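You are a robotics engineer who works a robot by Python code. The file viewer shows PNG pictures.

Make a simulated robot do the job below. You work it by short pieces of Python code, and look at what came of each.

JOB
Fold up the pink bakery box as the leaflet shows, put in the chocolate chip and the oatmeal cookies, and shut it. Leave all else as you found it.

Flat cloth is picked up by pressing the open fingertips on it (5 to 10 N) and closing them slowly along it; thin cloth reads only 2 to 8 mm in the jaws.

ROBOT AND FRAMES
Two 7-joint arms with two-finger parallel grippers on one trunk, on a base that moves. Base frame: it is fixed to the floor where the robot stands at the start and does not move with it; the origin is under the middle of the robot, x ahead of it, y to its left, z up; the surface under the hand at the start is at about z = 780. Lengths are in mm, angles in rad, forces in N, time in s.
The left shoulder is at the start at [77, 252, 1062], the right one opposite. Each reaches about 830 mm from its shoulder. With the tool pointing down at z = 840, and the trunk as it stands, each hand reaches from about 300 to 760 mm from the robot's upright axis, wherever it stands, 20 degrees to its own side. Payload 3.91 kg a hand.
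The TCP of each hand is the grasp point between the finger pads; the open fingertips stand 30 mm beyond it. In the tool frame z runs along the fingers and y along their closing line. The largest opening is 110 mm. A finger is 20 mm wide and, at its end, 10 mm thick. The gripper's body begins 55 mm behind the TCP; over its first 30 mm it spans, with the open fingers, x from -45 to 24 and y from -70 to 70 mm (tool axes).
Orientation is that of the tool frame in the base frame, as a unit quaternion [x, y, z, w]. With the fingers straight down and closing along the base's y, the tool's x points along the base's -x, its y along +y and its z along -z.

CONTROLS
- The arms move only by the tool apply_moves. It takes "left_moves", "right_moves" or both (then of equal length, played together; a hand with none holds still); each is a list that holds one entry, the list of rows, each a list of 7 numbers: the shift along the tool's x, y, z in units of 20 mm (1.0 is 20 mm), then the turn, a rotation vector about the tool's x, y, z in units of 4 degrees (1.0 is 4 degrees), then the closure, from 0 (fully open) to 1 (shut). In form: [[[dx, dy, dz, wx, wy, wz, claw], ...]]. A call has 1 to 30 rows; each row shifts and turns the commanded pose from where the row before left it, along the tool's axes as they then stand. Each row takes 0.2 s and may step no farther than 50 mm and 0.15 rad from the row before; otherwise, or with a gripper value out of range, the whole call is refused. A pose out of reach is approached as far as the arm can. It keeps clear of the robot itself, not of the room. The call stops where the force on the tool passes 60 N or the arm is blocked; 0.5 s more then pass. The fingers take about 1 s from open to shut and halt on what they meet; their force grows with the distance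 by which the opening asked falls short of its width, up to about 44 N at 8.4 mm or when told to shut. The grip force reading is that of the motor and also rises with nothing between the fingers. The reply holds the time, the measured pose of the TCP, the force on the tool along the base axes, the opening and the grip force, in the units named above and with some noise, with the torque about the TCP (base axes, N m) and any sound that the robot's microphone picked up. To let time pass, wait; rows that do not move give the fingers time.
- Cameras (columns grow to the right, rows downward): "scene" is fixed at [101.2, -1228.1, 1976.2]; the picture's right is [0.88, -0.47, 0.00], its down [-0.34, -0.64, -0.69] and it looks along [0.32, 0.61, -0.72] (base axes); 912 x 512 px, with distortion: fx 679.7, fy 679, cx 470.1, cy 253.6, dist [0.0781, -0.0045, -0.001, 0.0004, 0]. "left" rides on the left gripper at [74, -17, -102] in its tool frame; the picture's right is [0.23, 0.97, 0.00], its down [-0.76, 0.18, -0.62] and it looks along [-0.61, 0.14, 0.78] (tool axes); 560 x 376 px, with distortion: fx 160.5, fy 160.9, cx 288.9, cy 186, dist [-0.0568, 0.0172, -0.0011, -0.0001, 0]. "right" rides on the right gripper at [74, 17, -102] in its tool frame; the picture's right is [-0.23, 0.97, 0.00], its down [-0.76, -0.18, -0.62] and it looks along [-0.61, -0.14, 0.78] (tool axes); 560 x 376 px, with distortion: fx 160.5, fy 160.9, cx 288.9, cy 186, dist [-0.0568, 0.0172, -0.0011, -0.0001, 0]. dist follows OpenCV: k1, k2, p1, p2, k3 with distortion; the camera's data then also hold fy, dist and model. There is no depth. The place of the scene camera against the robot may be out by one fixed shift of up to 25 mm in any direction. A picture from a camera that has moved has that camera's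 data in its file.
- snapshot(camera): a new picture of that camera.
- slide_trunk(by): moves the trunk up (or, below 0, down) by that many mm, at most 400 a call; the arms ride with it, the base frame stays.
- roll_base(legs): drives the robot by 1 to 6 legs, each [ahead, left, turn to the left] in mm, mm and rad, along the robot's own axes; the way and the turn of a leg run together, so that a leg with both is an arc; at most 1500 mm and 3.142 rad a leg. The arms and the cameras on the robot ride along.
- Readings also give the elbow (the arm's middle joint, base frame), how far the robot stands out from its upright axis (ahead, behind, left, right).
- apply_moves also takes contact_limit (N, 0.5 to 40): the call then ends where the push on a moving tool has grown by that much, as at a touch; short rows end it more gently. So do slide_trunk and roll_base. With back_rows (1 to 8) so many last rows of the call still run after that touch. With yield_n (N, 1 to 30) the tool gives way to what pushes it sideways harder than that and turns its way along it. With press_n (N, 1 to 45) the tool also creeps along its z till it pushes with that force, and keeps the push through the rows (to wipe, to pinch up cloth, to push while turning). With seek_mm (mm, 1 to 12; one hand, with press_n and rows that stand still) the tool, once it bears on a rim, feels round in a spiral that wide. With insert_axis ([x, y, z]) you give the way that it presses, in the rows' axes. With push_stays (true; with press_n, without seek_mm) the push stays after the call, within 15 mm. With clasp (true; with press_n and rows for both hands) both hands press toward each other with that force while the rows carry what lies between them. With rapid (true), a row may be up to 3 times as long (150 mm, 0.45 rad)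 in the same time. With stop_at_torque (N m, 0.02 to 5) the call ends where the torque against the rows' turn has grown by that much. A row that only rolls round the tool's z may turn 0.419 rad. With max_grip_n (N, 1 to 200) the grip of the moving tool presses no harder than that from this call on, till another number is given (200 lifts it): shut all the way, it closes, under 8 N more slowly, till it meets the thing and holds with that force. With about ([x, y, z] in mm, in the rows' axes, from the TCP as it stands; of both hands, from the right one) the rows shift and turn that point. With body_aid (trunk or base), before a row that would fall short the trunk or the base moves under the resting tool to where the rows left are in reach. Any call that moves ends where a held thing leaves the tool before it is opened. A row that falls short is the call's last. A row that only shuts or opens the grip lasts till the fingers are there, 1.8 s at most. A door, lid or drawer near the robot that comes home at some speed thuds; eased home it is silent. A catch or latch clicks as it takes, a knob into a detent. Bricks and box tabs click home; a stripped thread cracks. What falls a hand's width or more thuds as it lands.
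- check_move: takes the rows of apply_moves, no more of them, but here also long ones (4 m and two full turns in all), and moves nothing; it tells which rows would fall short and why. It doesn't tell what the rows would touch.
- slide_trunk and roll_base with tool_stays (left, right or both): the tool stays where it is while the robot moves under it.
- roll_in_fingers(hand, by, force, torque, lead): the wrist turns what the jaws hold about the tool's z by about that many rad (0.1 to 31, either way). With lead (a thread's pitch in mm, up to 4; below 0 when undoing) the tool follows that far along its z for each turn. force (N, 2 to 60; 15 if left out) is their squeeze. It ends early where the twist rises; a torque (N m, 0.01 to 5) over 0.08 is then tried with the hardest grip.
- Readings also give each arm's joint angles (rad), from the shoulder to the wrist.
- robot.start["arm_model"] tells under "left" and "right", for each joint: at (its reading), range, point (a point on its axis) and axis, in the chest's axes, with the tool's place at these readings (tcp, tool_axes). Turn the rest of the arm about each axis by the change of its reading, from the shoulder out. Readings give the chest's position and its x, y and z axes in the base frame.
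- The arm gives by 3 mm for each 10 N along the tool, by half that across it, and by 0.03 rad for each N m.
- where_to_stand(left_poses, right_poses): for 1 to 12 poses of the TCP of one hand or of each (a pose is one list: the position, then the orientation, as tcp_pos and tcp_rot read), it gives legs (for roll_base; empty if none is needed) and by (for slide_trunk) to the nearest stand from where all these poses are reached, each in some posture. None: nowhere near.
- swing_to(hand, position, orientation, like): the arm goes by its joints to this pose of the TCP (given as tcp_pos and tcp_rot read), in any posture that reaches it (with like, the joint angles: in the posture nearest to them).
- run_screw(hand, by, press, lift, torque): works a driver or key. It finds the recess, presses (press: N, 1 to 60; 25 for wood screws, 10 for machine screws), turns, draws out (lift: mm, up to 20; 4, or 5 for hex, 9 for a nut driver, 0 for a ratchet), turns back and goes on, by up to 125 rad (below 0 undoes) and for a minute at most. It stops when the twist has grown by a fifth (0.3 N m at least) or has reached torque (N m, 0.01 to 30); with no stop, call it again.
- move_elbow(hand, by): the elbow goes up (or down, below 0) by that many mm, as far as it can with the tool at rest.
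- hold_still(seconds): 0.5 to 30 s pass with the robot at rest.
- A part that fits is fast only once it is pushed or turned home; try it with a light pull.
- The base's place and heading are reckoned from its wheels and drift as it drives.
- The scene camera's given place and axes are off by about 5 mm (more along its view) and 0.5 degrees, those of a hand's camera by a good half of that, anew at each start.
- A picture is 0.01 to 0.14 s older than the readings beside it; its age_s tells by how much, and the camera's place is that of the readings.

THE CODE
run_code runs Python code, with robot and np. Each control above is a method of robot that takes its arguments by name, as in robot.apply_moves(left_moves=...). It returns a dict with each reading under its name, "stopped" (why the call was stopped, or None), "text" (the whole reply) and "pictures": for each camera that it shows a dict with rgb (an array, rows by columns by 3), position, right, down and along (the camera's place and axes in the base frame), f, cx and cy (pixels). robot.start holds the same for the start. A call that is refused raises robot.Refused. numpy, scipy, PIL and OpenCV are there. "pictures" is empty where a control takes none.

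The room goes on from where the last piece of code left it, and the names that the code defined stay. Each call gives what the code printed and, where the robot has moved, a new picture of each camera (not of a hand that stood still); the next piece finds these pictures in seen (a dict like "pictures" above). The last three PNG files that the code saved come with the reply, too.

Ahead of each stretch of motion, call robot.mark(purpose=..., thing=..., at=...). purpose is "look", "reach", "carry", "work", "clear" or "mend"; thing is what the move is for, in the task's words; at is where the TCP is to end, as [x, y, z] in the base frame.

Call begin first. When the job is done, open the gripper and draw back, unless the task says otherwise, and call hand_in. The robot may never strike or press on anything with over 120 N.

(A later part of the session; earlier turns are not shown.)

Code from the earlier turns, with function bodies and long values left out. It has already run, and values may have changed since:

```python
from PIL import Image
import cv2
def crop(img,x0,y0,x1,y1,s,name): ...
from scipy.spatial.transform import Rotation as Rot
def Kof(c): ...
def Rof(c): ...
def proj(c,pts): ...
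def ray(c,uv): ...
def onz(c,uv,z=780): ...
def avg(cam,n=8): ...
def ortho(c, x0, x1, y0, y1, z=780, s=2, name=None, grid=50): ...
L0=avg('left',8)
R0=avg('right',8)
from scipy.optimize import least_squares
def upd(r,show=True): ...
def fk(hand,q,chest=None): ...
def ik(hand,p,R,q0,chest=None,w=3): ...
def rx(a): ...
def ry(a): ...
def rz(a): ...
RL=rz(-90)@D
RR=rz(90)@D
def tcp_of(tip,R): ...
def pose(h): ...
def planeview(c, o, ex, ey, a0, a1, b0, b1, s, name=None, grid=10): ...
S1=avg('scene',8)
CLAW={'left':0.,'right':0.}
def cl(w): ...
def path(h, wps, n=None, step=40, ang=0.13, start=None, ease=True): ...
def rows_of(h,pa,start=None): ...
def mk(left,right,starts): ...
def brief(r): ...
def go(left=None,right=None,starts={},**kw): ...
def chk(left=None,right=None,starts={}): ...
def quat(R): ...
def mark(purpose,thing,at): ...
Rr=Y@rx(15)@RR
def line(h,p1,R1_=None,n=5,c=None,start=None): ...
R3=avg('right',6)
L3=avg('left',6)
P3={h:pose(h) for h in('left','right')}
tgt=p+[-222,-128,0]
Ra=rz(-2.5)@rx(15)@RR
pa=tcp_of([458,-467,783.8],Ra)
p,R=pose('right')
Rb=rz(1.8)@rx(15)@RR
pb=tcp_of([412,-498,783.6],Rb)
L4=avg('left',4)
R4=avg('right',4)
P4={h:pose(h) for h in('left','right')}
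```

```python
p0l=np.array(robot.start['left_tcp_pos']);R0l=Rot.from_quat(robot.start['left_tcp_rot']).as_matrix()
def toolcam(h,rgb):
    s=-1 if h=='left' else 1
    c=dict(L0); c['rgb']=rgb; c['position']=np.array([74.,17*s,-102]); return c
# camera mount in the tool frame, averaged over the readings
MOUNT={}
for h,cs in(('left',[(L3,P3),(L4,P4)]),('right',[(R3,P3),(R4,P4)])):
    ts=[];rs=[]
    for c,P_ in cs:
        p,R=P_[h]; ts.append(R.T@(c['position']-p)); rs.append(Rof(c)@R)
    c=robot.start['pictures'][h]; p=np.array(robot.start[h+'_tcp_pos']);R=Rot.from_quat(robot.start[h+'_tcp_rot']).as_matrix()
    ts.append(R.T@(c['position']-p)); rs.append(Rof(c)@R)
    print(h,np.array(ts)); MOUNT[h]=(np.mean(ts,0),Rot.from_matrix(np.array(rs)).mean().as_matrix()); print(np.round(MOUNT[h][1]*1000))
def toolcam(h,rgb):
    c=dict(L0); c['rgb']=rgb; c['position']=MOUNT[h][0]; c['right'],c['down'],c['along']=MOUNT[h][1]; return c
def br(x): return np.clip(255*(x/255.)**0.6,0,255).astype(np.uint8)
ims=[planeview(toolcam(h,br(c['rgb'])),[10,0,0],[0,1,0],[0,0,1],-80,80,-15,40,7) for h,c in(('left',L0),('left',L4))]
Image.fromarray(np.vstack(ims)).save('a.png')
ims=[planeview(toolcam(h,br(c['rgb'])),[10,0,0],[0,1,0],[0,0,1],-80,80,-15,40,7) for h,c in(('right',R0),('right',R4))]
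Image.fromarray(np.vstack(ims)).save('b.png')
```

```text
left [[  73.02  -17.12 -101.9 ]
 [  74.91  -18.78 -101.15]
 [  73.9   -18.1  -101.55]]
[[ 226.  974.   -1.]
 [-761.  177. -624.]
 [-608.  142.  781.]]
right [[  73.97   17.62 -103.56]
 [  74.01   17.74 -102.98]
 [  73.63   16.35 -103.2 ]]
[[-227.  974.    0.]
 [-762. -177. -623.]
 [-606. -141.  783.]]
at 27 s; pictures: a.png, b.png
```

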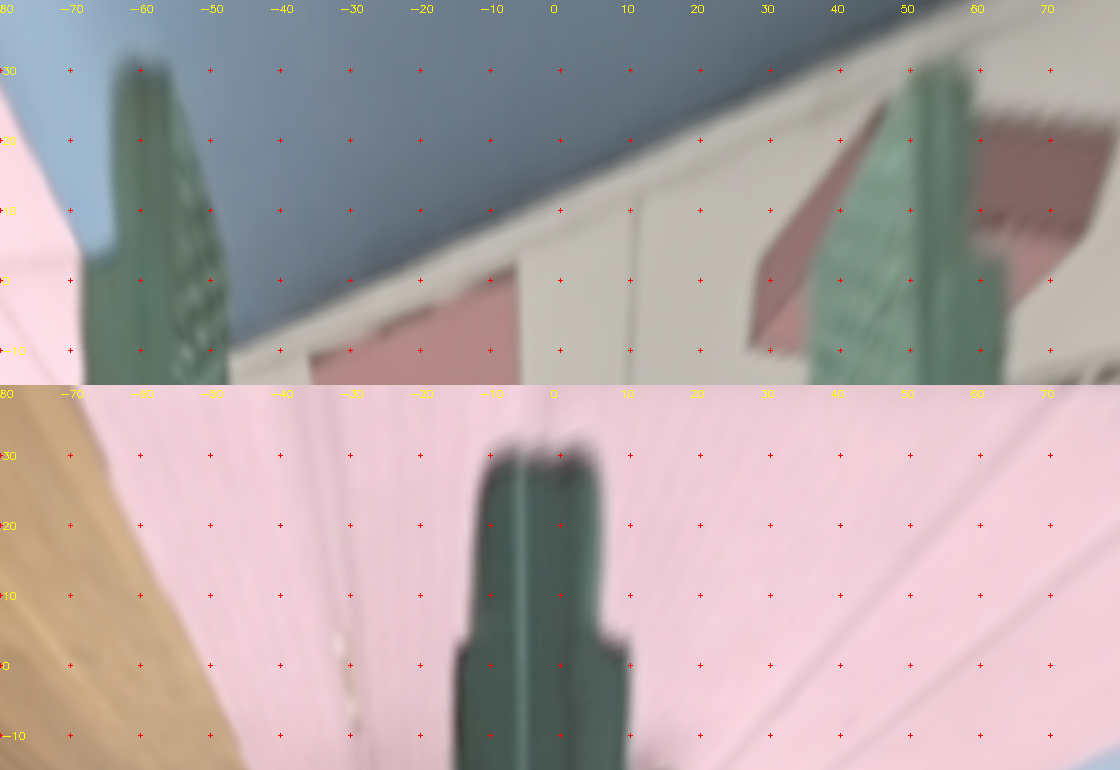

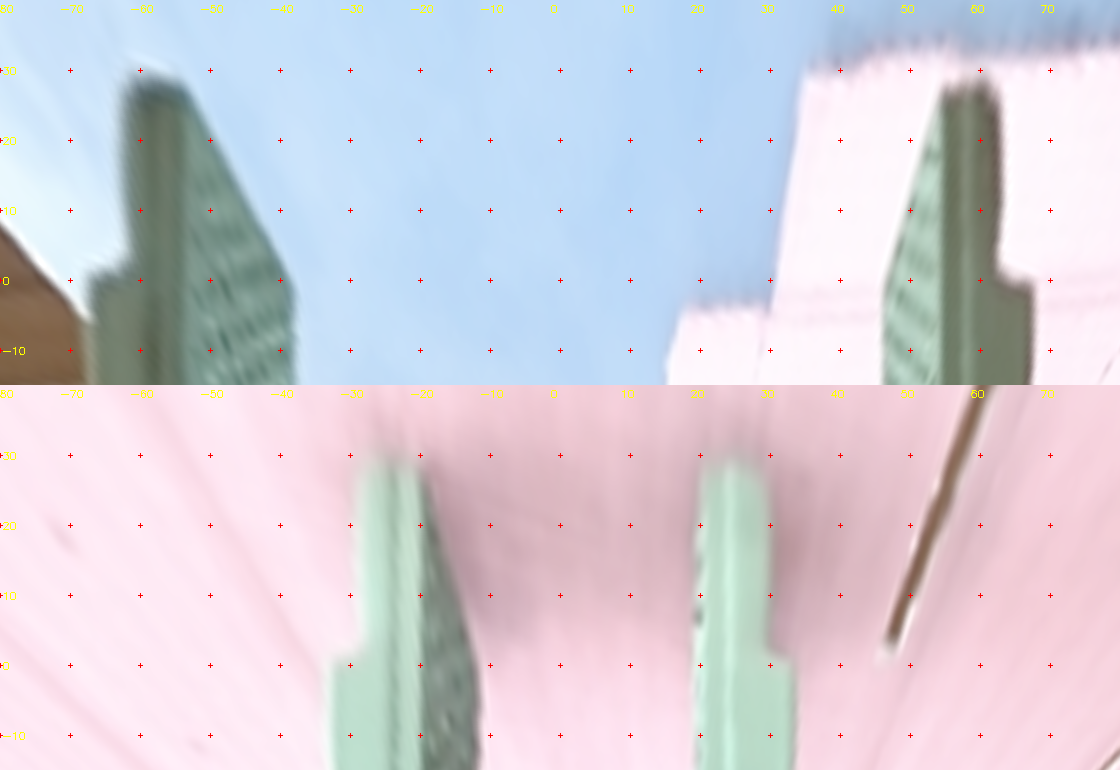

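```python
DEL={'left':np.array([75.3,-15.9,-106.4])-MOUNT['left'][0],'right':np.array([74.4,16.8,-103.9])-MOUNT['right'][0]}
def cam(h,n=4):
    cs=[robot.snapshot(camera=h)['pictures'][h] for i in range(n)]
    c=dict(cs[-1]); c['rgb']=np.mean([x['rgb'] for x in cs],0).astype(np.uint8); c['position']=np.mean([x['position'] for x in cs],0)
    if h!='scene':
        Rt=Rof(c).T@MOUNT[h][1]; c['position']=c['position']+Rt@DEL[h]
    return c
BOX=dict(x=352.5,y=-452,z=781.,yaw=0.,sl=0,sr=0,el=0,er=0,f=0,t1=0,t2=0,b=0,l=0,tab=0)
def B(u,v,w,bx=None):
    bx=bx or BOX; return rz(bx['yaw'])@np.array([u,v,w],float)+[bx['x'],bx['y'],bx['z']]
def panels(bx):
    out={}; HW=91;DP=116
    out['base']=[[0,-HW,0],[0,HW,0],[DP,HW,0],[DP,-HW,0]]
    for nm,s in(('l',1),('r',-1)):
        a=np.radians(bx['s'+nm]); e=np.radians(bx['e'+nm])
        d=np.array([0,s*np.cos(a),np.sin(a)]); nin=np.array([0,-s*np.sin(a),np.cos(a)]); o=np.array([4,s*HW,0]); U=np.array([1.,0,0])
        out['side'+nm]=[o,o+50*d,o+50*d+110*U,o+110*U]
        g=-U*np.cos(e)+nin*np.sin(e)
        out['ear'+nm]=[o+d,o+50*d,o+50*d+41*g,o+40*d+61*g,o+d+61*g]
        out['slot'+nm]=[[4.5,s*32,0],[4.5,s*67,0],[7.5,s*67,0],[7.5,s*32,0]]
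    def chain(o,sg,items):
        a=0;o=np.array(o,float)
        for nm,ang,prof in items:
            a+=np.radians(ang); d=np.array([sg*np.cos(a),0,np.sin(a)]);V=np.array([0,1.,0])
            out[nm]=[o+l*d+w*V for l,w in prof]+[o+l*d-w*V for l,w in prof[::-1]]; o=o+prof[-1][0]*d
    chain([0,0,0],-1,[('front',bx['f'],[(0,91),(51,91)]),('top',bx['t1'],[(0,89),(6.5,89)]),('inner',bx['t2'],[(0,88),(50.5,85)])])
    chain([DP,0,0],1,[('back',bx['b'],[(0,91.5),(54.5,91.5)]),('lid',bx['l'],[(0,91.5),(112.5,91.5)]),('tab',bx['tab'],[(0,22),(9,22),(27,11)])])
    return {k:np.array([B(*p,bx) for p in v]) for k,v in out.items()}
def overlay(c,bx=None,s=3,name=None,roi=None,only=None,gam=1):
    bx=bx or BOX
    im=cv2.resize(c['rgb'],None,fx=s,fy=s,interpolation=cv2.INTER_CUBIC)
    if gam!=1: im=(255*(im/255.)**gam).astype(np.uint8)
    for k,P_ in panels(bx).items():
        if only is not None and k not in only: continue
        for i in range(len(P_)):
            a,b=P_[i],P_[(i+1)%len(P_)]; n=max(2,int(np.linalg.norm(a-b)/4))
            for u in (proj(c,np.linspace(a,b,n))+.5)*s-.5:
                if np.all(abs(u)<5000): cv2.circle(im,(int(round(u[0])),int(round(u[1]))),1,(0,90,0),-1)
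    if roi: im=im[roi[1]*s:roi[3]*s,roi[0]*s:roi[2]*s]
    if name: Image.fromarray(im).save(name)
    return im
def lead(pt,R): return np.array(pt,float)+10*R[:,0]-30*R[:,2]   # TCP for the tip's edge on the side away from the camera
Rl=rx(-35)@RL
def arc(s,u,r,phi): return B(u,s*(91+r*np.cos(np.radians(phi))),r*np.sin(np.radians(phi)))
w1=[(lead([329,-299,800],Rl),Rl,1),(lead([329,-300,768],Rl),Rl,1),(lead([330,-314,762],Rl),Rl,1)]
pl=path('left',w1,n=8); c=chk(left=pl)
if 'every row' in c['text']:
    mark('reach','left side wall of the box',pl[-1][0]); go(left=pl)
    L5=cam('left'); overlay(L5,name='a.png',s=2)
```

```text
every row is in reach
t 29.4 stopped: None
  left tcp [ 329.1 -286.6  779.2] tip [ 329.21 -303.75  754.59] z [ 0.   -0.57 -0.82] F [0.8, -0.6, 0.4] T [0.01, 0.0, 0.03] w 0.0 g 34.3
  right tcp [ 414.4 -502.9  813.9] tip [ 414.2  -494.99  784.96] z [-0.01  0.26 -0.96] F [2.7, 1.4, 10.2] T [0.03, 0.0, -0.09] w 39.8 g 0.2
  > right_still pressing with: 10
  > left joints allow a turn about the tool's z of: [2.443, -3.491]
at 29 s; pictures: scene, left, a.png
```

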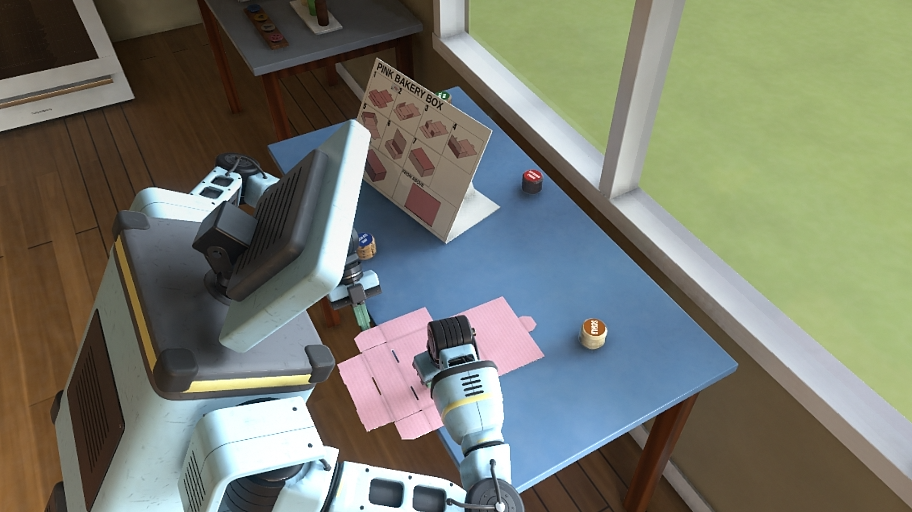

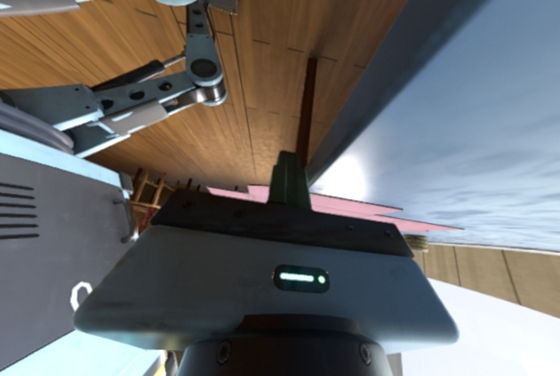

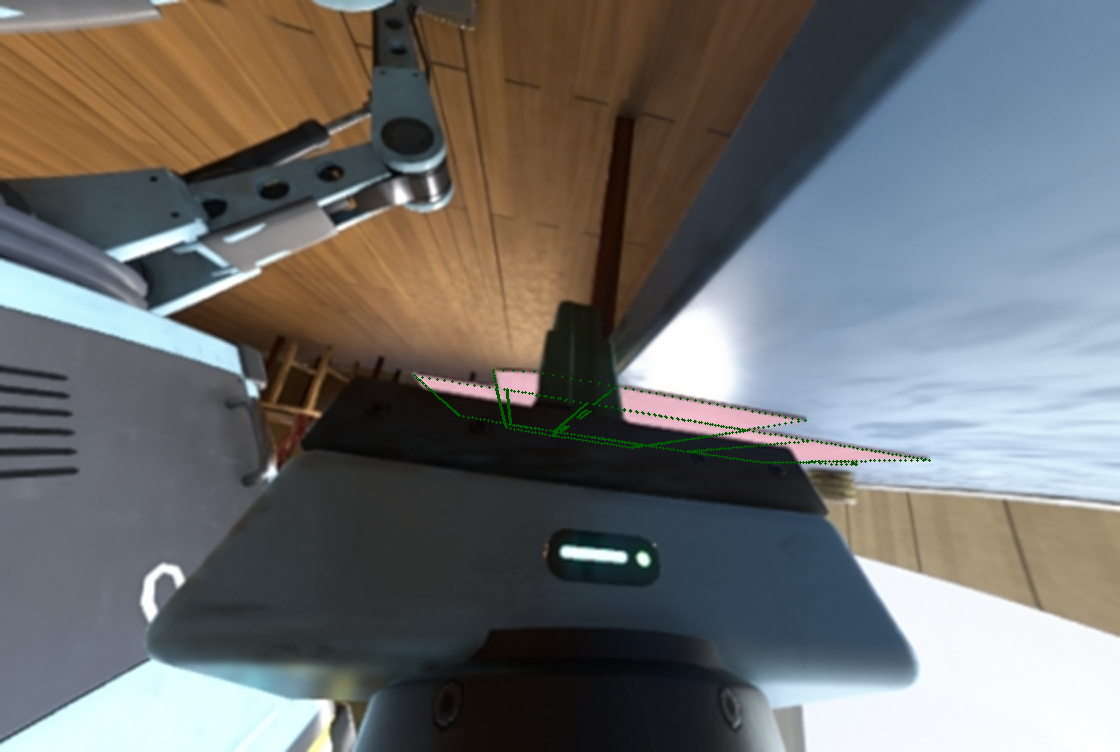

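```python
def Rt(h,t): return rz(BOX['yaw'])@(rx(-t)@RL if h=='left' else rx(t)@RR)
w=[(lead([334,-321,774],Rl),Rl,1),(lead(arc(1,-17,38,8),Rl),Rl,1),(lead(arc(1,-15,38,26),Rl),Rl,1),(lead(arc(1,8,38,40),Rl),Rl,1),(lead(arc(1,26,38,58),Rl),Rl,1)]
pl=path('left',w,n=12)
mark('work','left side wall of the box',pl[-1][0]); go(left=pl)
L5=cam('left'); S5=cam('scene'); overlay(L5,dict(BOX,sl=58),name='a.png',s=2); overlay(S5,dict(BOX,sl=58),name='b.png',s=5,roi=(320,270,500,450));
```

```text
t 32.2 stopped: None
  left tcp [ 379.  -318.1  833. ] tip [ 378.81 -335.41  808.5 ] z [-0.01 -0.58 -0.82] F [0.5, 1.0, -0.7] T [0.1, 0.01, 0.01] w 0.0 g 34.1
  right tcp [ 415.  -505.   813.2] tip [ 414.84 -497.22  784.23] z [-0.01  0.26 -0.97] F [2.8, -2.4, 10.9] T [-0.09, 0.03, -0.02] w 39.8 g 0.0
  > right_still pressing with: 10
  > left joints allow a turn about the tool's z of: [2.443, -3.316]
at 32 s; pictures: scene, left, a.png, b.png
```

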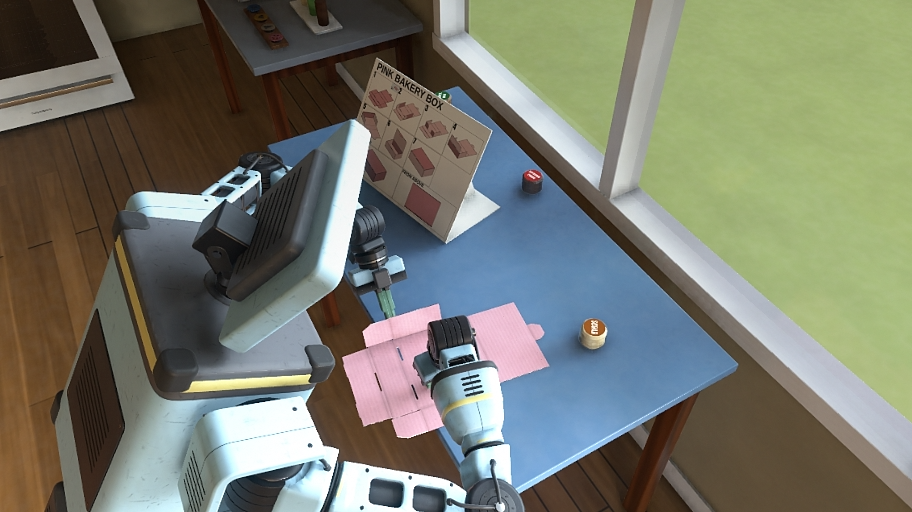

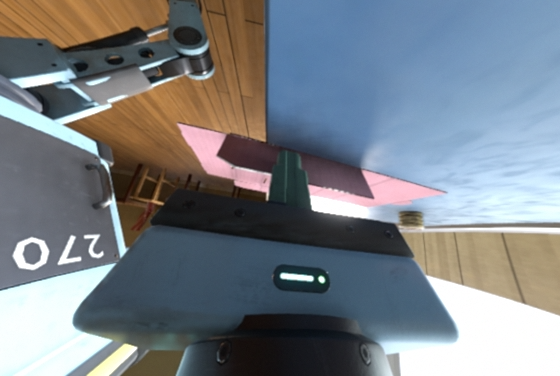

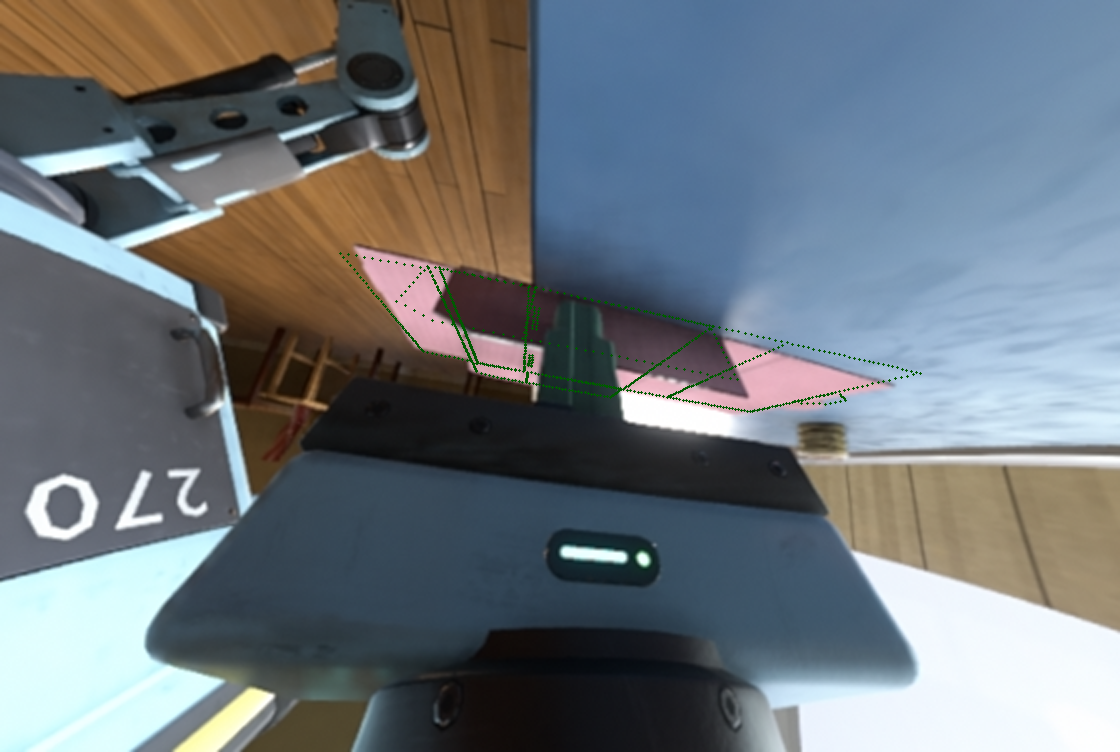

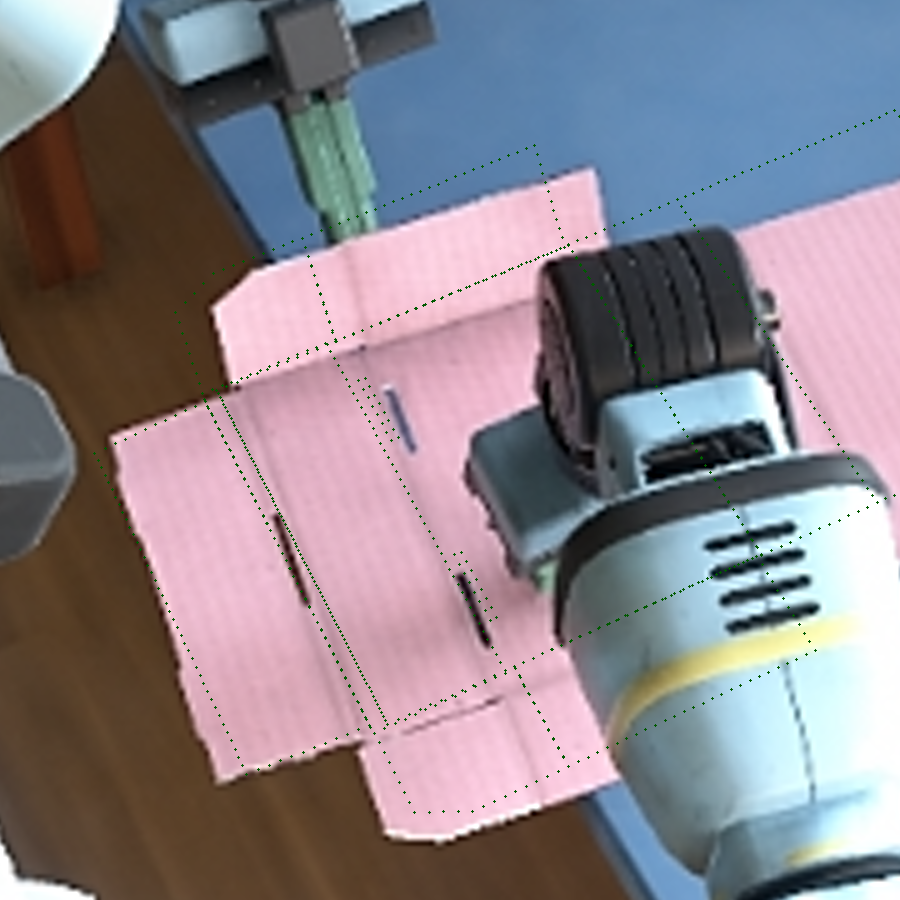

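```python
R5=cam('right')
def zoom(c,roi,s,name=None,gam=1):
    x0,y0,x1,y1=roi
    im=cv2.resize(c['rgb'][y0:y1,x0:x1],None,fx=s,fy=s,interpolation=cv2.INTER_CUBIC)
    if gam!=1: im=(255*(im/255.)**gam).astype(np.uint8)
    if name: Image.fromarray(im).save(name)
    return im
def px(u,v,s=1,o=(0,0)): return np.array([(u+.5)/s-.5+o[0],(v+.5)/s-.5+o[1]])
def fit(obs,free,bx=None,prior=0.02):
    bx=dict(bx or BOX); x0=np.array([bx[k] for k in free],float)
    def f(x):
        b=dict(bx,**dict(zip(free,x))); P_=panels(b)
        return np.r_[np.concatenate([proj(c,P_[k][i])-u for c,k,i,u in obs]),prior*(x-x0)]
    s=least_squares(f,x0,loss='soft_l1'); b=dict(bx,**dict(zip(free,map(float,s.x))))
    print({k:round(b[k],1) for k in free}); print('res',np.round(s.fun[:2*len(obs)].reshape(-1,2),1).tolist()); return b
# scene camera shift from the flat blank at its first place
b0=dict(BOX,x=563.5,y=-330,yaw=2.1); P0=panels(b0)
o1=[('lid',1,(381,102)),('lid',2,(752,92)),('sidel',2,(286,450)),('sider',2,(867,433)),('inner',2,(767,891)),('earr',3,(860,780)),('earl',3,(322,796)),('earr',2,(877,738))]
uv=[proj(S1,[900-r_/2,-50-c_/2,777]) for _,_,(c_,r_) in o1]
def scam(c,x):
    c=dict(c); Rd=Rot.from_rotvec(np.radians(x[3:])).as_matrix(); c['position']=c['position']+x[:3]
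    for k in('right','down','along'): c[k]=Rd@c[k]
    return c
def f(x): return np.r_[np.concatenate([proj(scam(S1,x),P0[k][i])-u for (k,i,_),u in zip(o1,uv)])/0.4,x[:3]/15,x[3:]/0.4]
s=least_squares(f,np.zeros(6)); SX=s.x; print(SX,s.fun)
S5c=scam(S5,SX)
o=(320,270)
obs=[(S5c,'inner',1,px(110,437,5,o)),(S5c,'inner',2,px(220,783,5,o)),(S5c,'sidel',2,px(594,170,5,o)),(S5c,'earl',3,px(214,305,5,o)),(S5c,'earl',2,px(253,270,5,o)),(S5c,'earr',3,px(387,833,5,o)),(S5c,'earr',2,px(440,842,5,o)),
(L5,'inner',1,px(354,245,2)),(L5,'lid',1,px(895,384,2)),(L5,'sidel',2,px(748,396,2)),(L5,'sidel',3,px(723,337,2)),(L5,'earl',3,px(432,310,2)),(L5,'earl',4,px(455,268,2))]
BOX=fit(obs,['x','y','yaw','sl','el'])
overlay(R5,name='a.png',s=2);
```

```text
[ 11.83  34.27 -12.93  -0.31   0.04   0.16] [-0.73 -0.46  0.76  0.32  0.83  1.23  0.15 -0.47  1.81 -0.54 -1.08 -0.73 -0.9   0.47 -0.86  0.27  0.79  2.28 -0.86 -0.77  0.09  0.4 ]
{'x': 358.5, 'y': -445.8, 'yaw': -6.7, 'sl': 64.3, 'el': 3.6}
res [[1.1, 0.4], [0.1, 0.2], [0.1, 0.5], [-0.2, 1.5], [0.2, 1.3], [-0.8, 1.8], [0.3, 1.0], [0.3, -3.7], [-0.2, 0.4], [1.9, -0.3], [0.8, -1.1], [0.0, 0.5], [-0.5, -1.2]]
at 32 s; pictures: a.png
```

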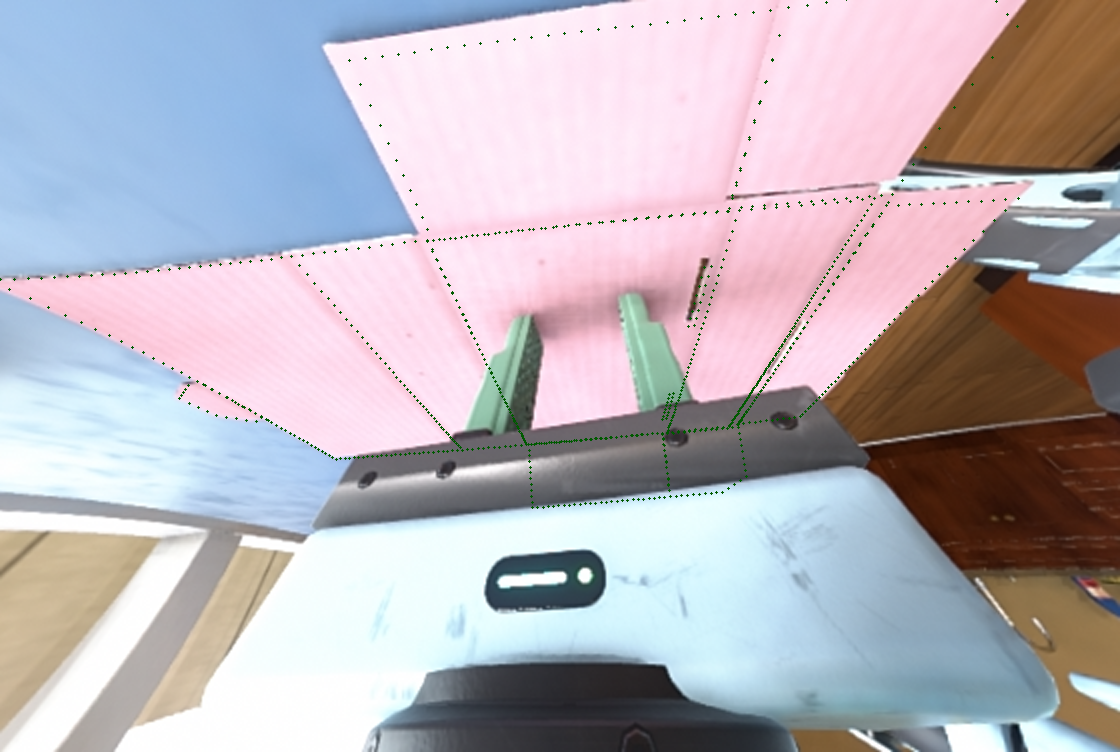

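```python
BOX.update(x=359.5,y=-446.5)
Rl=Rt('left',33)
w=[(lead(arc(1,12,39,80),Rl),Rl,1),(lead(arc(1,15,40,100),Rl),Rl,1),(lead(arc(1,16,40,118),Rl),Rl,1)]
pl=path('left',w,n=7)
mark('work','left side wall of the box',pl[-1][0]); go(left=pl)
L6=cam('left'); S6=scam(cam('scene'),SX)
R2_=Rt('left',22)
w=[(lead(arc(1,8,36,85),Rl),Rl,1),(lead(B(-12,108,24),R2_),R2_,1),(lead(B(-36,108,15),R2_),R2_,1)]
pl=path('left',w,n=7)
mark('reach','left ear of the box',pl[-1][0]); go(left=pl)
L7=cam('left'); S7=scam(cam('scene'),SX)
Image.fromarray(np.vstack([overlay(L6,dict(BOX,sl=118),s=3,roi=(100,60,500,250)),overlay(L7,dict(BOX,sl=90),s=3,roi=(100,60,500,250))])).save('a.png')
Image.fromarray(np.hstack([overlay(S6,dict(BOX,sl=118),s=5,roi=(330,280,460,450)),overlay(S7,dict(BOX,sl=90),s=5,roi=(330,280,460,450))])).save('b.png')
```

```text
t 33.9 stopped: None
  left tcp [ 386.1 -352.3  836.9] tip [ 384.24 -368.6   811.78] z [-0.06 -0.54 -0.84] F [-1.4, 0.6, 1.0] T [-0.01, 0.02, 0.02] w 0.0 g 34.1
  right tcp [ 414.8 -505.   813.1] tip [ 414.63 -497.14  784.15] z [-0.01  0.26 -0.97] F [2.7, -1.6, 11.0] T [-0.05, 0.0, 0.04] w 39.8 g 0.0
  > right_still pressing with: 10
  > left joints allow a turn about the tool's z of: [2.443, -3.491]
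t 35.8 stopped: None
  left tcp [ 338.8 -314.7  819.4] tip [ 337.5  -325.89  791.59] z [-0.04 -0.37 -0.93] F [0.0, 0.5, 0.1] T [0.01, 0.0, 0.0] w 0.0 g 34.0
  right tcp [ 414.8 -505.   813.1] tip [ 414.63 -497.14  784.15] z [-0.01  0.26 -0.97] F [2.0, -0.8, 10.9] T [-0.06, 0.01, -0.01] w 39.8 g 0.2
  > right_still pressing with: 10
  > left joints allow a turn about the tool's z of: [2.618, -3.316]
at 36 s; pictures: scene, left, a.png, b.png
```

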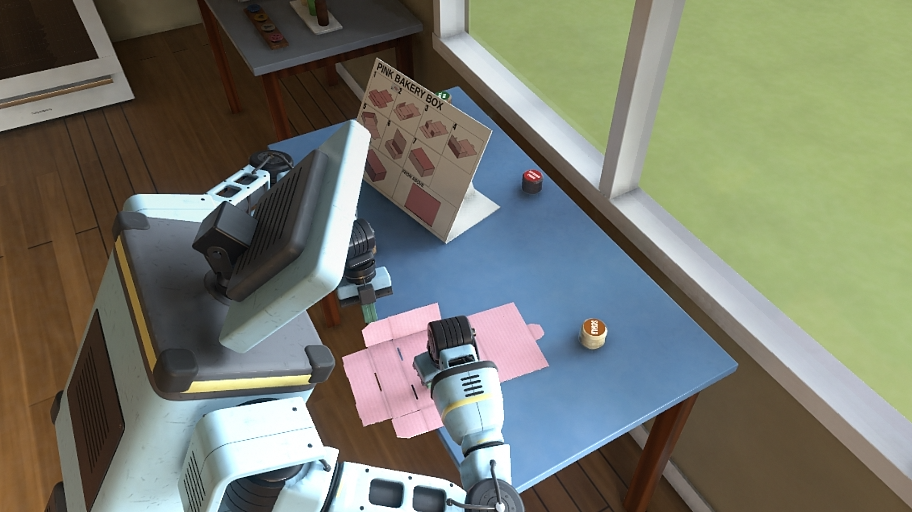

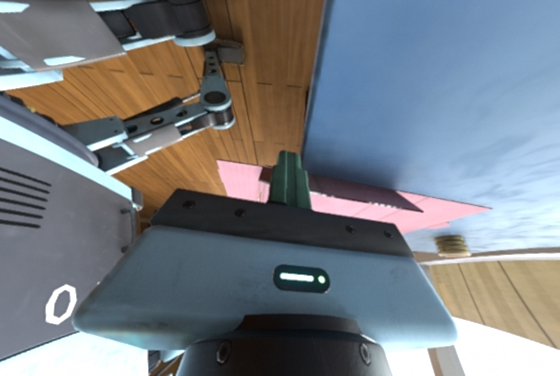

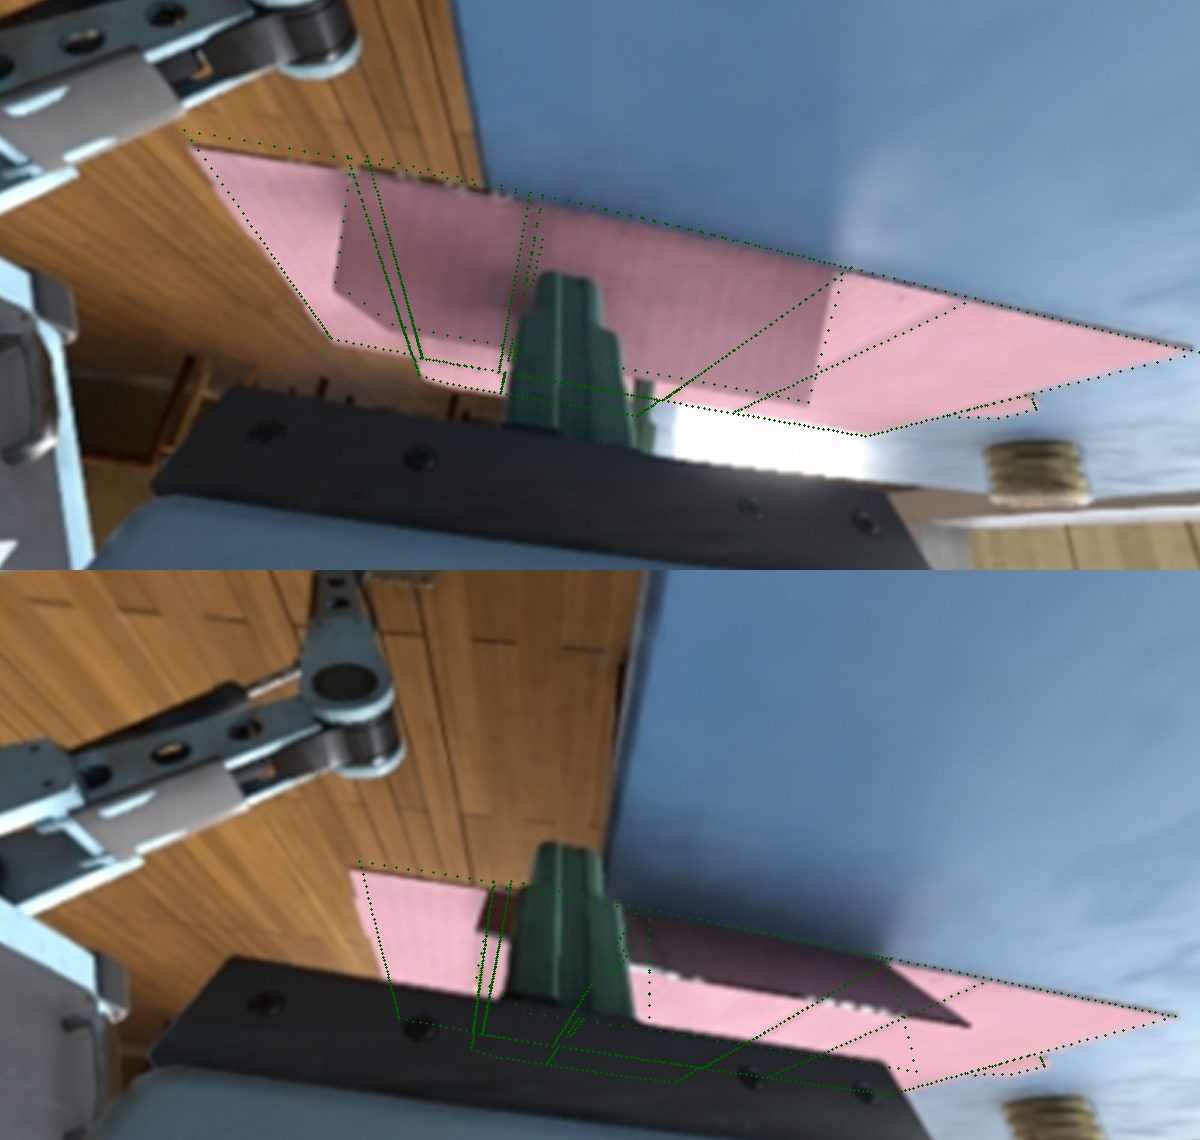

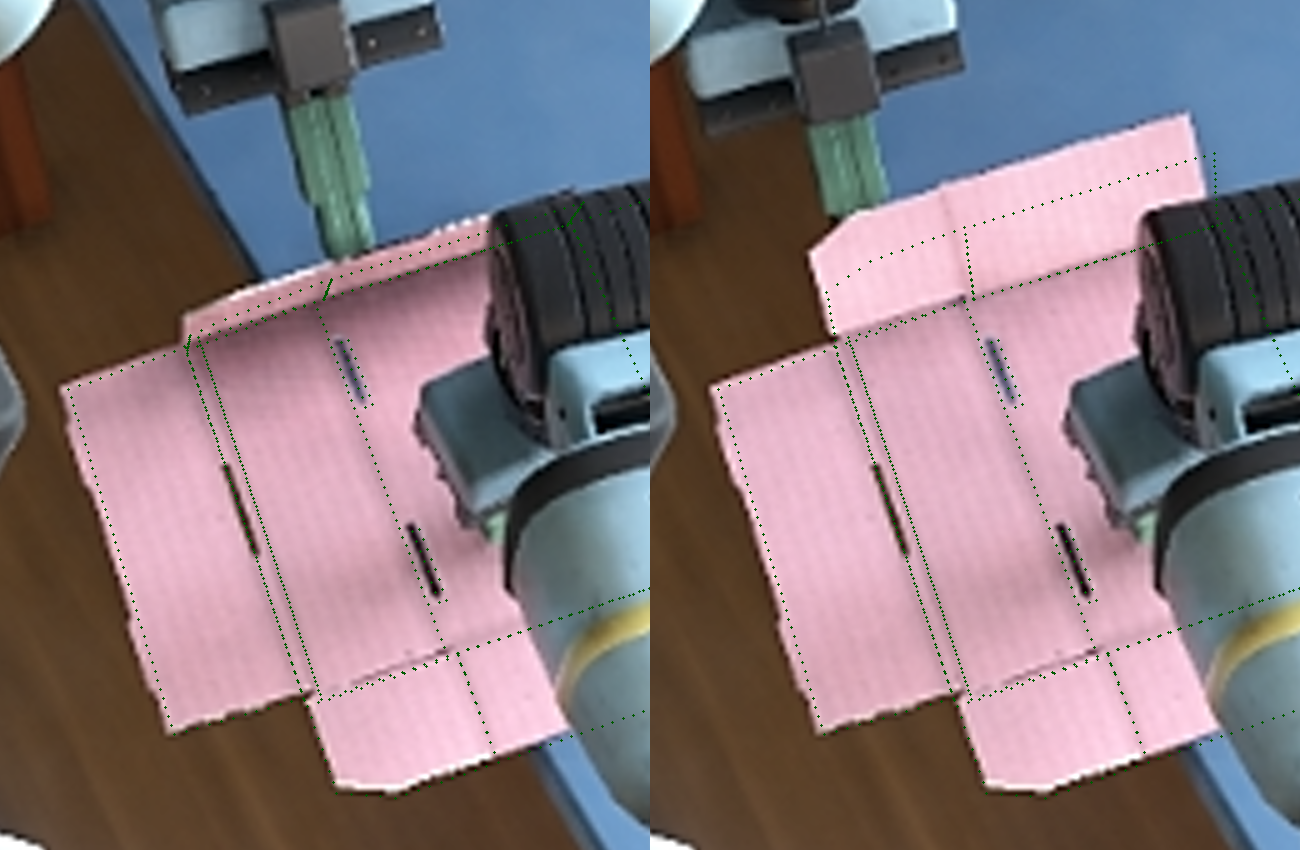

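```python
o=(330,280)
fit([(L7,'sidel',2,px(971,1026-570,3,(100,60))),(S7,'sidel',2,px(1188-650,114,5,o)),(S7,'earl',3,px(809-650,252,5,o))],['sl','el'])
Rl=Rt('left',28)
w=[(lead(arc(1,-12,34,75),R2_),R2_,1),(lead(arc(1,12,39,100),Rl),Rl,1),(lead(arc(1,20,40,122),Rl),Rl,1)]
pl=path('left',w,n=7)
mark('work','left side wall of the box',lead(arc(1,20,42,152),Rl)); go(left=pl)
w=[(lead(arc(1,20,41,137),Rl),Rl,1),(lead(arc(1,20,42,152),Rl),Rl,1)]
go(left=path('left',w,n=6,ease=False),contact_limit=6)
L8=cam('left'); S8=scam(cam('scene'),SX)
r=robot.hold_still(seconds=1.5); upd(r,False); brief(r)
overlay(L8,dict(BOX,sl=152),s=3,roi=(100,60,500,250),name='a.png');
```

```text
{'sl': 56.7, 'el': -3.6}
res [[1.4, 0.4], [1.0, 0.8], [0.3, -0.1]]
t 37.7 stopped: None
  left tcp [ 388.9 -356.2  836.4] tip [ 387.3  -370.1   809.86] z [-0.05 -0.46 -0.88] F [-0.6, 0.6, 0.1] T [0.04, -0.02, 0.02] w 0.0 g 34.6
  right tcp [ 414.7 -505.   813.1] tip [ 414.53 -497.14  784.15] z [-0.01  0.26 -0.97] F [1.8, -0.8, 10.4] T [-0.04, 0.05, 0.04] w 39.8 g 0.1
  > right_still pressing with: 10
  > left joints allow a turn about the tool's z of: [2.618, -3.316]
t 39.6 stopped: stopped in row 6 (left hand): the force on the tool changed by as much as was asked; the commanded pose now lies on the row's line, as far along as the tool got
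  left tcp [ 389.7 -369.2  825.4] tip [ 388.14 -383.21  798.92] z [-0.05 -0.47 -0.88] F [0.1, 1.4, 1.3] T [0.03, 0.01, 0.01] w 0.0 g 33.8
  right tcp [ 414.7 -505.   813.1] tip [ 414.53 -497.14  784.15] z [-0.01  0.26 -0.97] F [2.1, -1.6, 9.6] T [-0.04, 0.04, 0.01] w 39.8 g 0.2
  > right_still pressing with: 10
  > left joints allow a turn about the tool's z of: [2.618, -3.316]
  > stopped in row 6 (left hand): the force on the tool changed by as much as was asked; the commanded pose now lies on the row's line, as far along as the tool got
t 41.1 stopped: None
  left tcp [ 389.7 -369.1  825.6] tip [ 388.14 -383.04  799.08] z [-0.05 -0.46 -0.88] F [-0.6, 1.1, 0.8] T [-0.04, 0.0, -0.01] w 0.0 g 34.3
  right tcp [ 414.7 -505.   813.1] tip [ 414.53 -497.14  784.15] z [-0.01  0.26 -0.97] F [1.9, -1.3, 9.8] T [-0.07, 0.03, -0.02] w 39.8 g 0.1
  > left_mean force: [-0.27, 1.65, 1.33]
  > right_mean force: [2.27, -0.87, 10.63]
  > right_still pressing with: 10
at 41 s; pictures: scene, left, a.png
```

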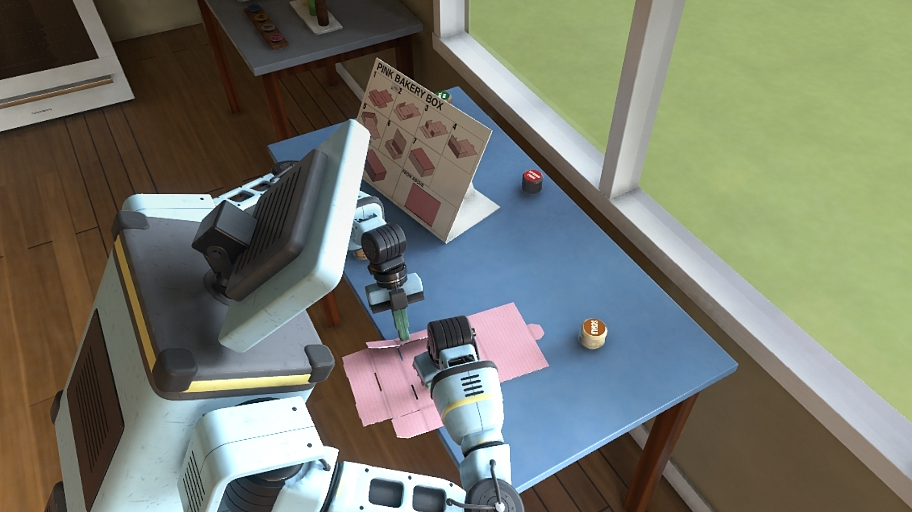

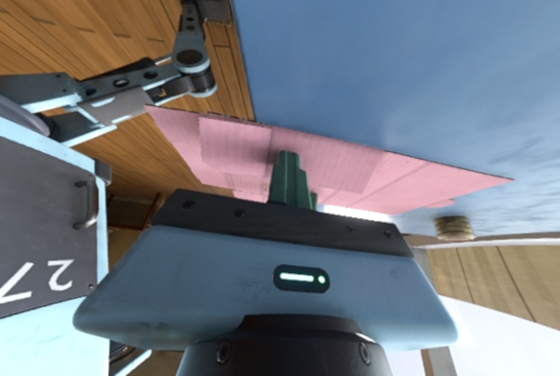

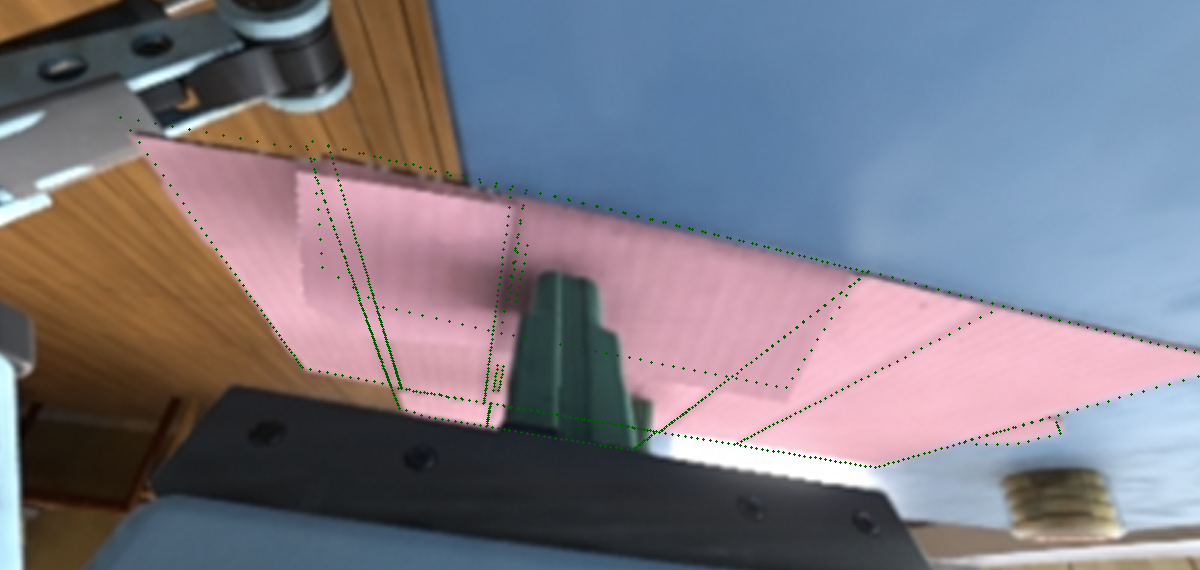

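```python
R2_=Rt('left',25)
w=[(lead(arc(1,20,41,120),Rl),Rl,1),(lead(arc(1,12,38,85),Rl),Rl,1),(lead(B(-10,114,22),R2_),R2_,1),(lead(B(-36,116,14),R2_),R2_,1)]
pl=path('left',w,n=8)
mark('reach','left ear of the box',pl[-1][0]); go(left=pl)
L9=cam('left'); S9=scam(cam('scene'),SX)
overlay(L9,dict(BOX,sl=75),s=3,roi=(100,60,500,250),name='a.png'); overlay(S9,dict(BOX,sl=75),s=5,roi=(330,280,460,450),name='b.png');
```

```text
t 43.1 stopped: None
  left tcp [ 340.9 -306.5  817.6] tip [ 339.48 -319.15  790.44] z [-0.05 -0.42 -0.91] F [0.5, 0.4, 0.2] T [-0.03, 0.0, -0.02] w 0.0 g 34.3
  right tcp [ 414.6 -505.   813.1] tip [ 414.43 -497.14  784.15] z [-0.01  0.26 -0.97] F [1.3, -0.7, 10.7] T [-0.04, 0.03, 0.02] w 39.8 g 0.1
  > right_still pressing with: 10
  > left joints allow a turn about the tool's z of: [2.618, -3.316]
at 43 s; pictures: scene, left, a.png, b.png
```

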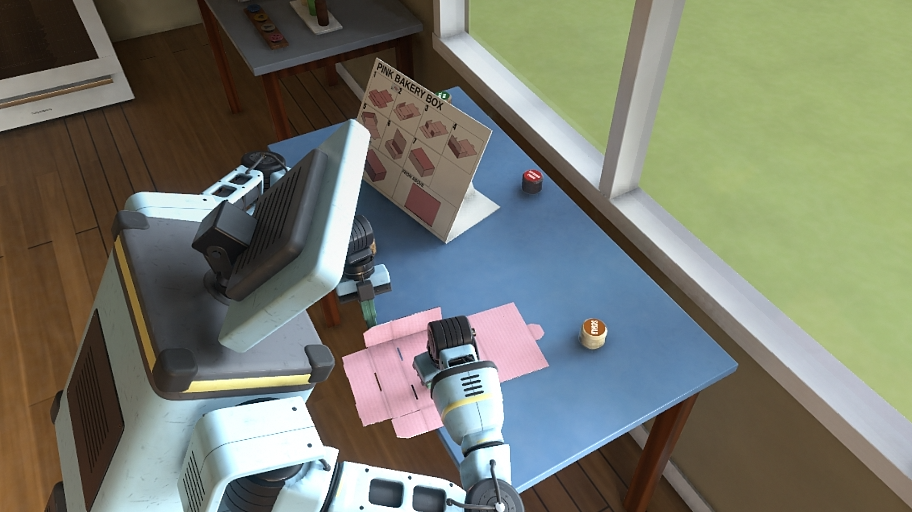

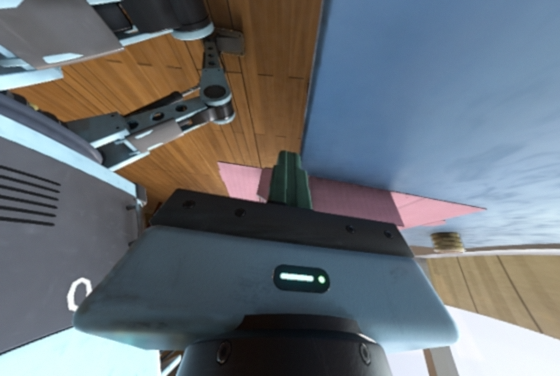

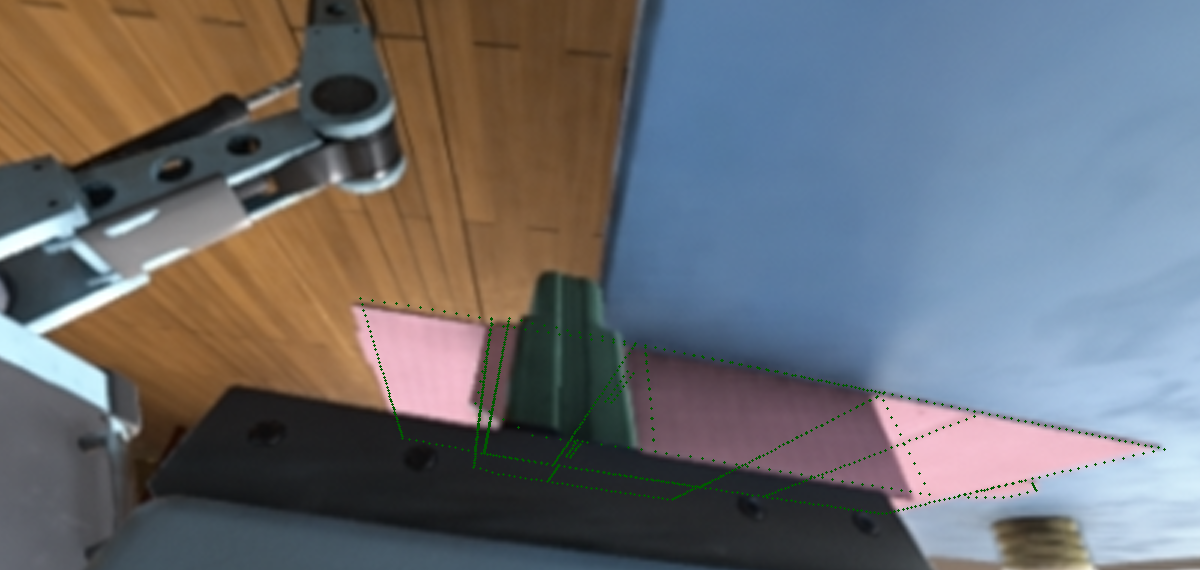

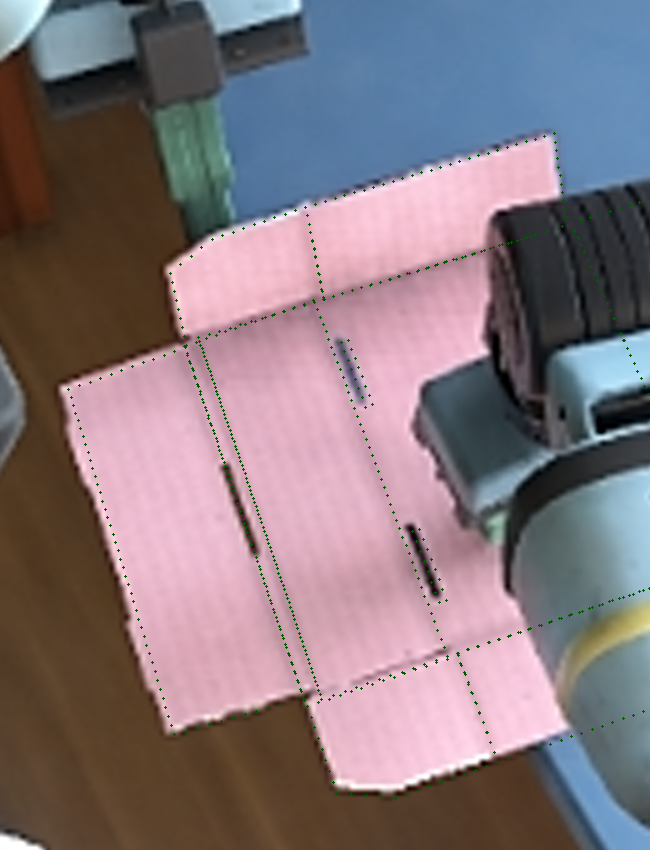

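```python
BOX.update(sl=77,x=358.7)
def earpt(s,e,r=45,w=20):
    e=np.radians(e); g=np.array([-np.cos(e),-np.sin(e)]); n=np.array([np.sin(e),-np.cos(e)])
    c=np.array([4,91])+r*g-(9.5*(abs(n[0])+abs(n[1]))+1)*n
    return B(c[0],s*c[1],w)
def earw(h,es,ts):
    s=1 if h=='left' else -1
    return [(tcp_of(earpt(s,e),Rt(h,t)),Rt(h,t),1) for e,t in zip(es,ts)]
pl=path('left',earw('left',[0,25,50,75,100,120],[16,10,5,2,0,0]),n=13); c=chk(left=pl)
w2=earw('left',[135,152],[0,0])
if 'every row' in c['text']:
    mark('work','left ear of the box',w2[-1][0]); go(left=pl)
    La=cam('left')
    go(left=path('left',w2,n=7,ease=False),contact_limit=3.5)
    L9=cam('left'); S9=scam(cam('scene'),SX)
    Image.fromarray(np.vstack([overlay(La,dict(BOX,el=120),s=3,roi=(100,30,500,250)),overlay(L9,dict(BOX,el=145),s=3,roi=(100,30,500,250))])).save('a.png'); overlay(S9,dict(BOX,el=145),s=5,roi=(330,280,460,450),name='b.png');
```

```text
every row is in reach
t 46.2 stopped: None
  left tcp [ 376.  -405.4  830.5] tip [ 375.83 -405.47  800.5 ] z [-0.01 -0.   -1.  ] F [-0.4, -0.2, 0.8] T [0.03, -0.01, -0.02] w 0.0 g 33.9
  right tcp [ 414.6 -505.5  813.8] tip [ 414.39 -497.76  784.82] z [-0.01  0.26 -0.97] F [1.1, -3.3, 10.2] T [-0.12, -0.05, 0.03] w 40.2 g 0.0
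  > right_still pressing with: 10
  > left joints allow a turn about the tool's z of: [2.793, -3.142]
t 48.2 stopped: None
  left tcp [ 405.2 -392.9  831.7] tip [ 405.25 -392.69  801.7 ] z [ 0.    0.01 -1.  ] F [-0.5, 0.0, 1.5] T [0.03, -0.01, 0.0] w 0.0 g 34.3
  right tcp [ 414.6 -505.4  813.8] tip [ 414.39 -497.66  784.82] z [-0.01  0.26 -0.97] F [2.6, -2.5, 8.6] T [-0.11, -0.05, 0.0] w 40.2 g 0.0
  > right_still pressing with: 10
  > left joints allow a turn about the tool's z of: [2.793, -3.142]
at 48 s; pictures: scene, left, a.png, b.png
```

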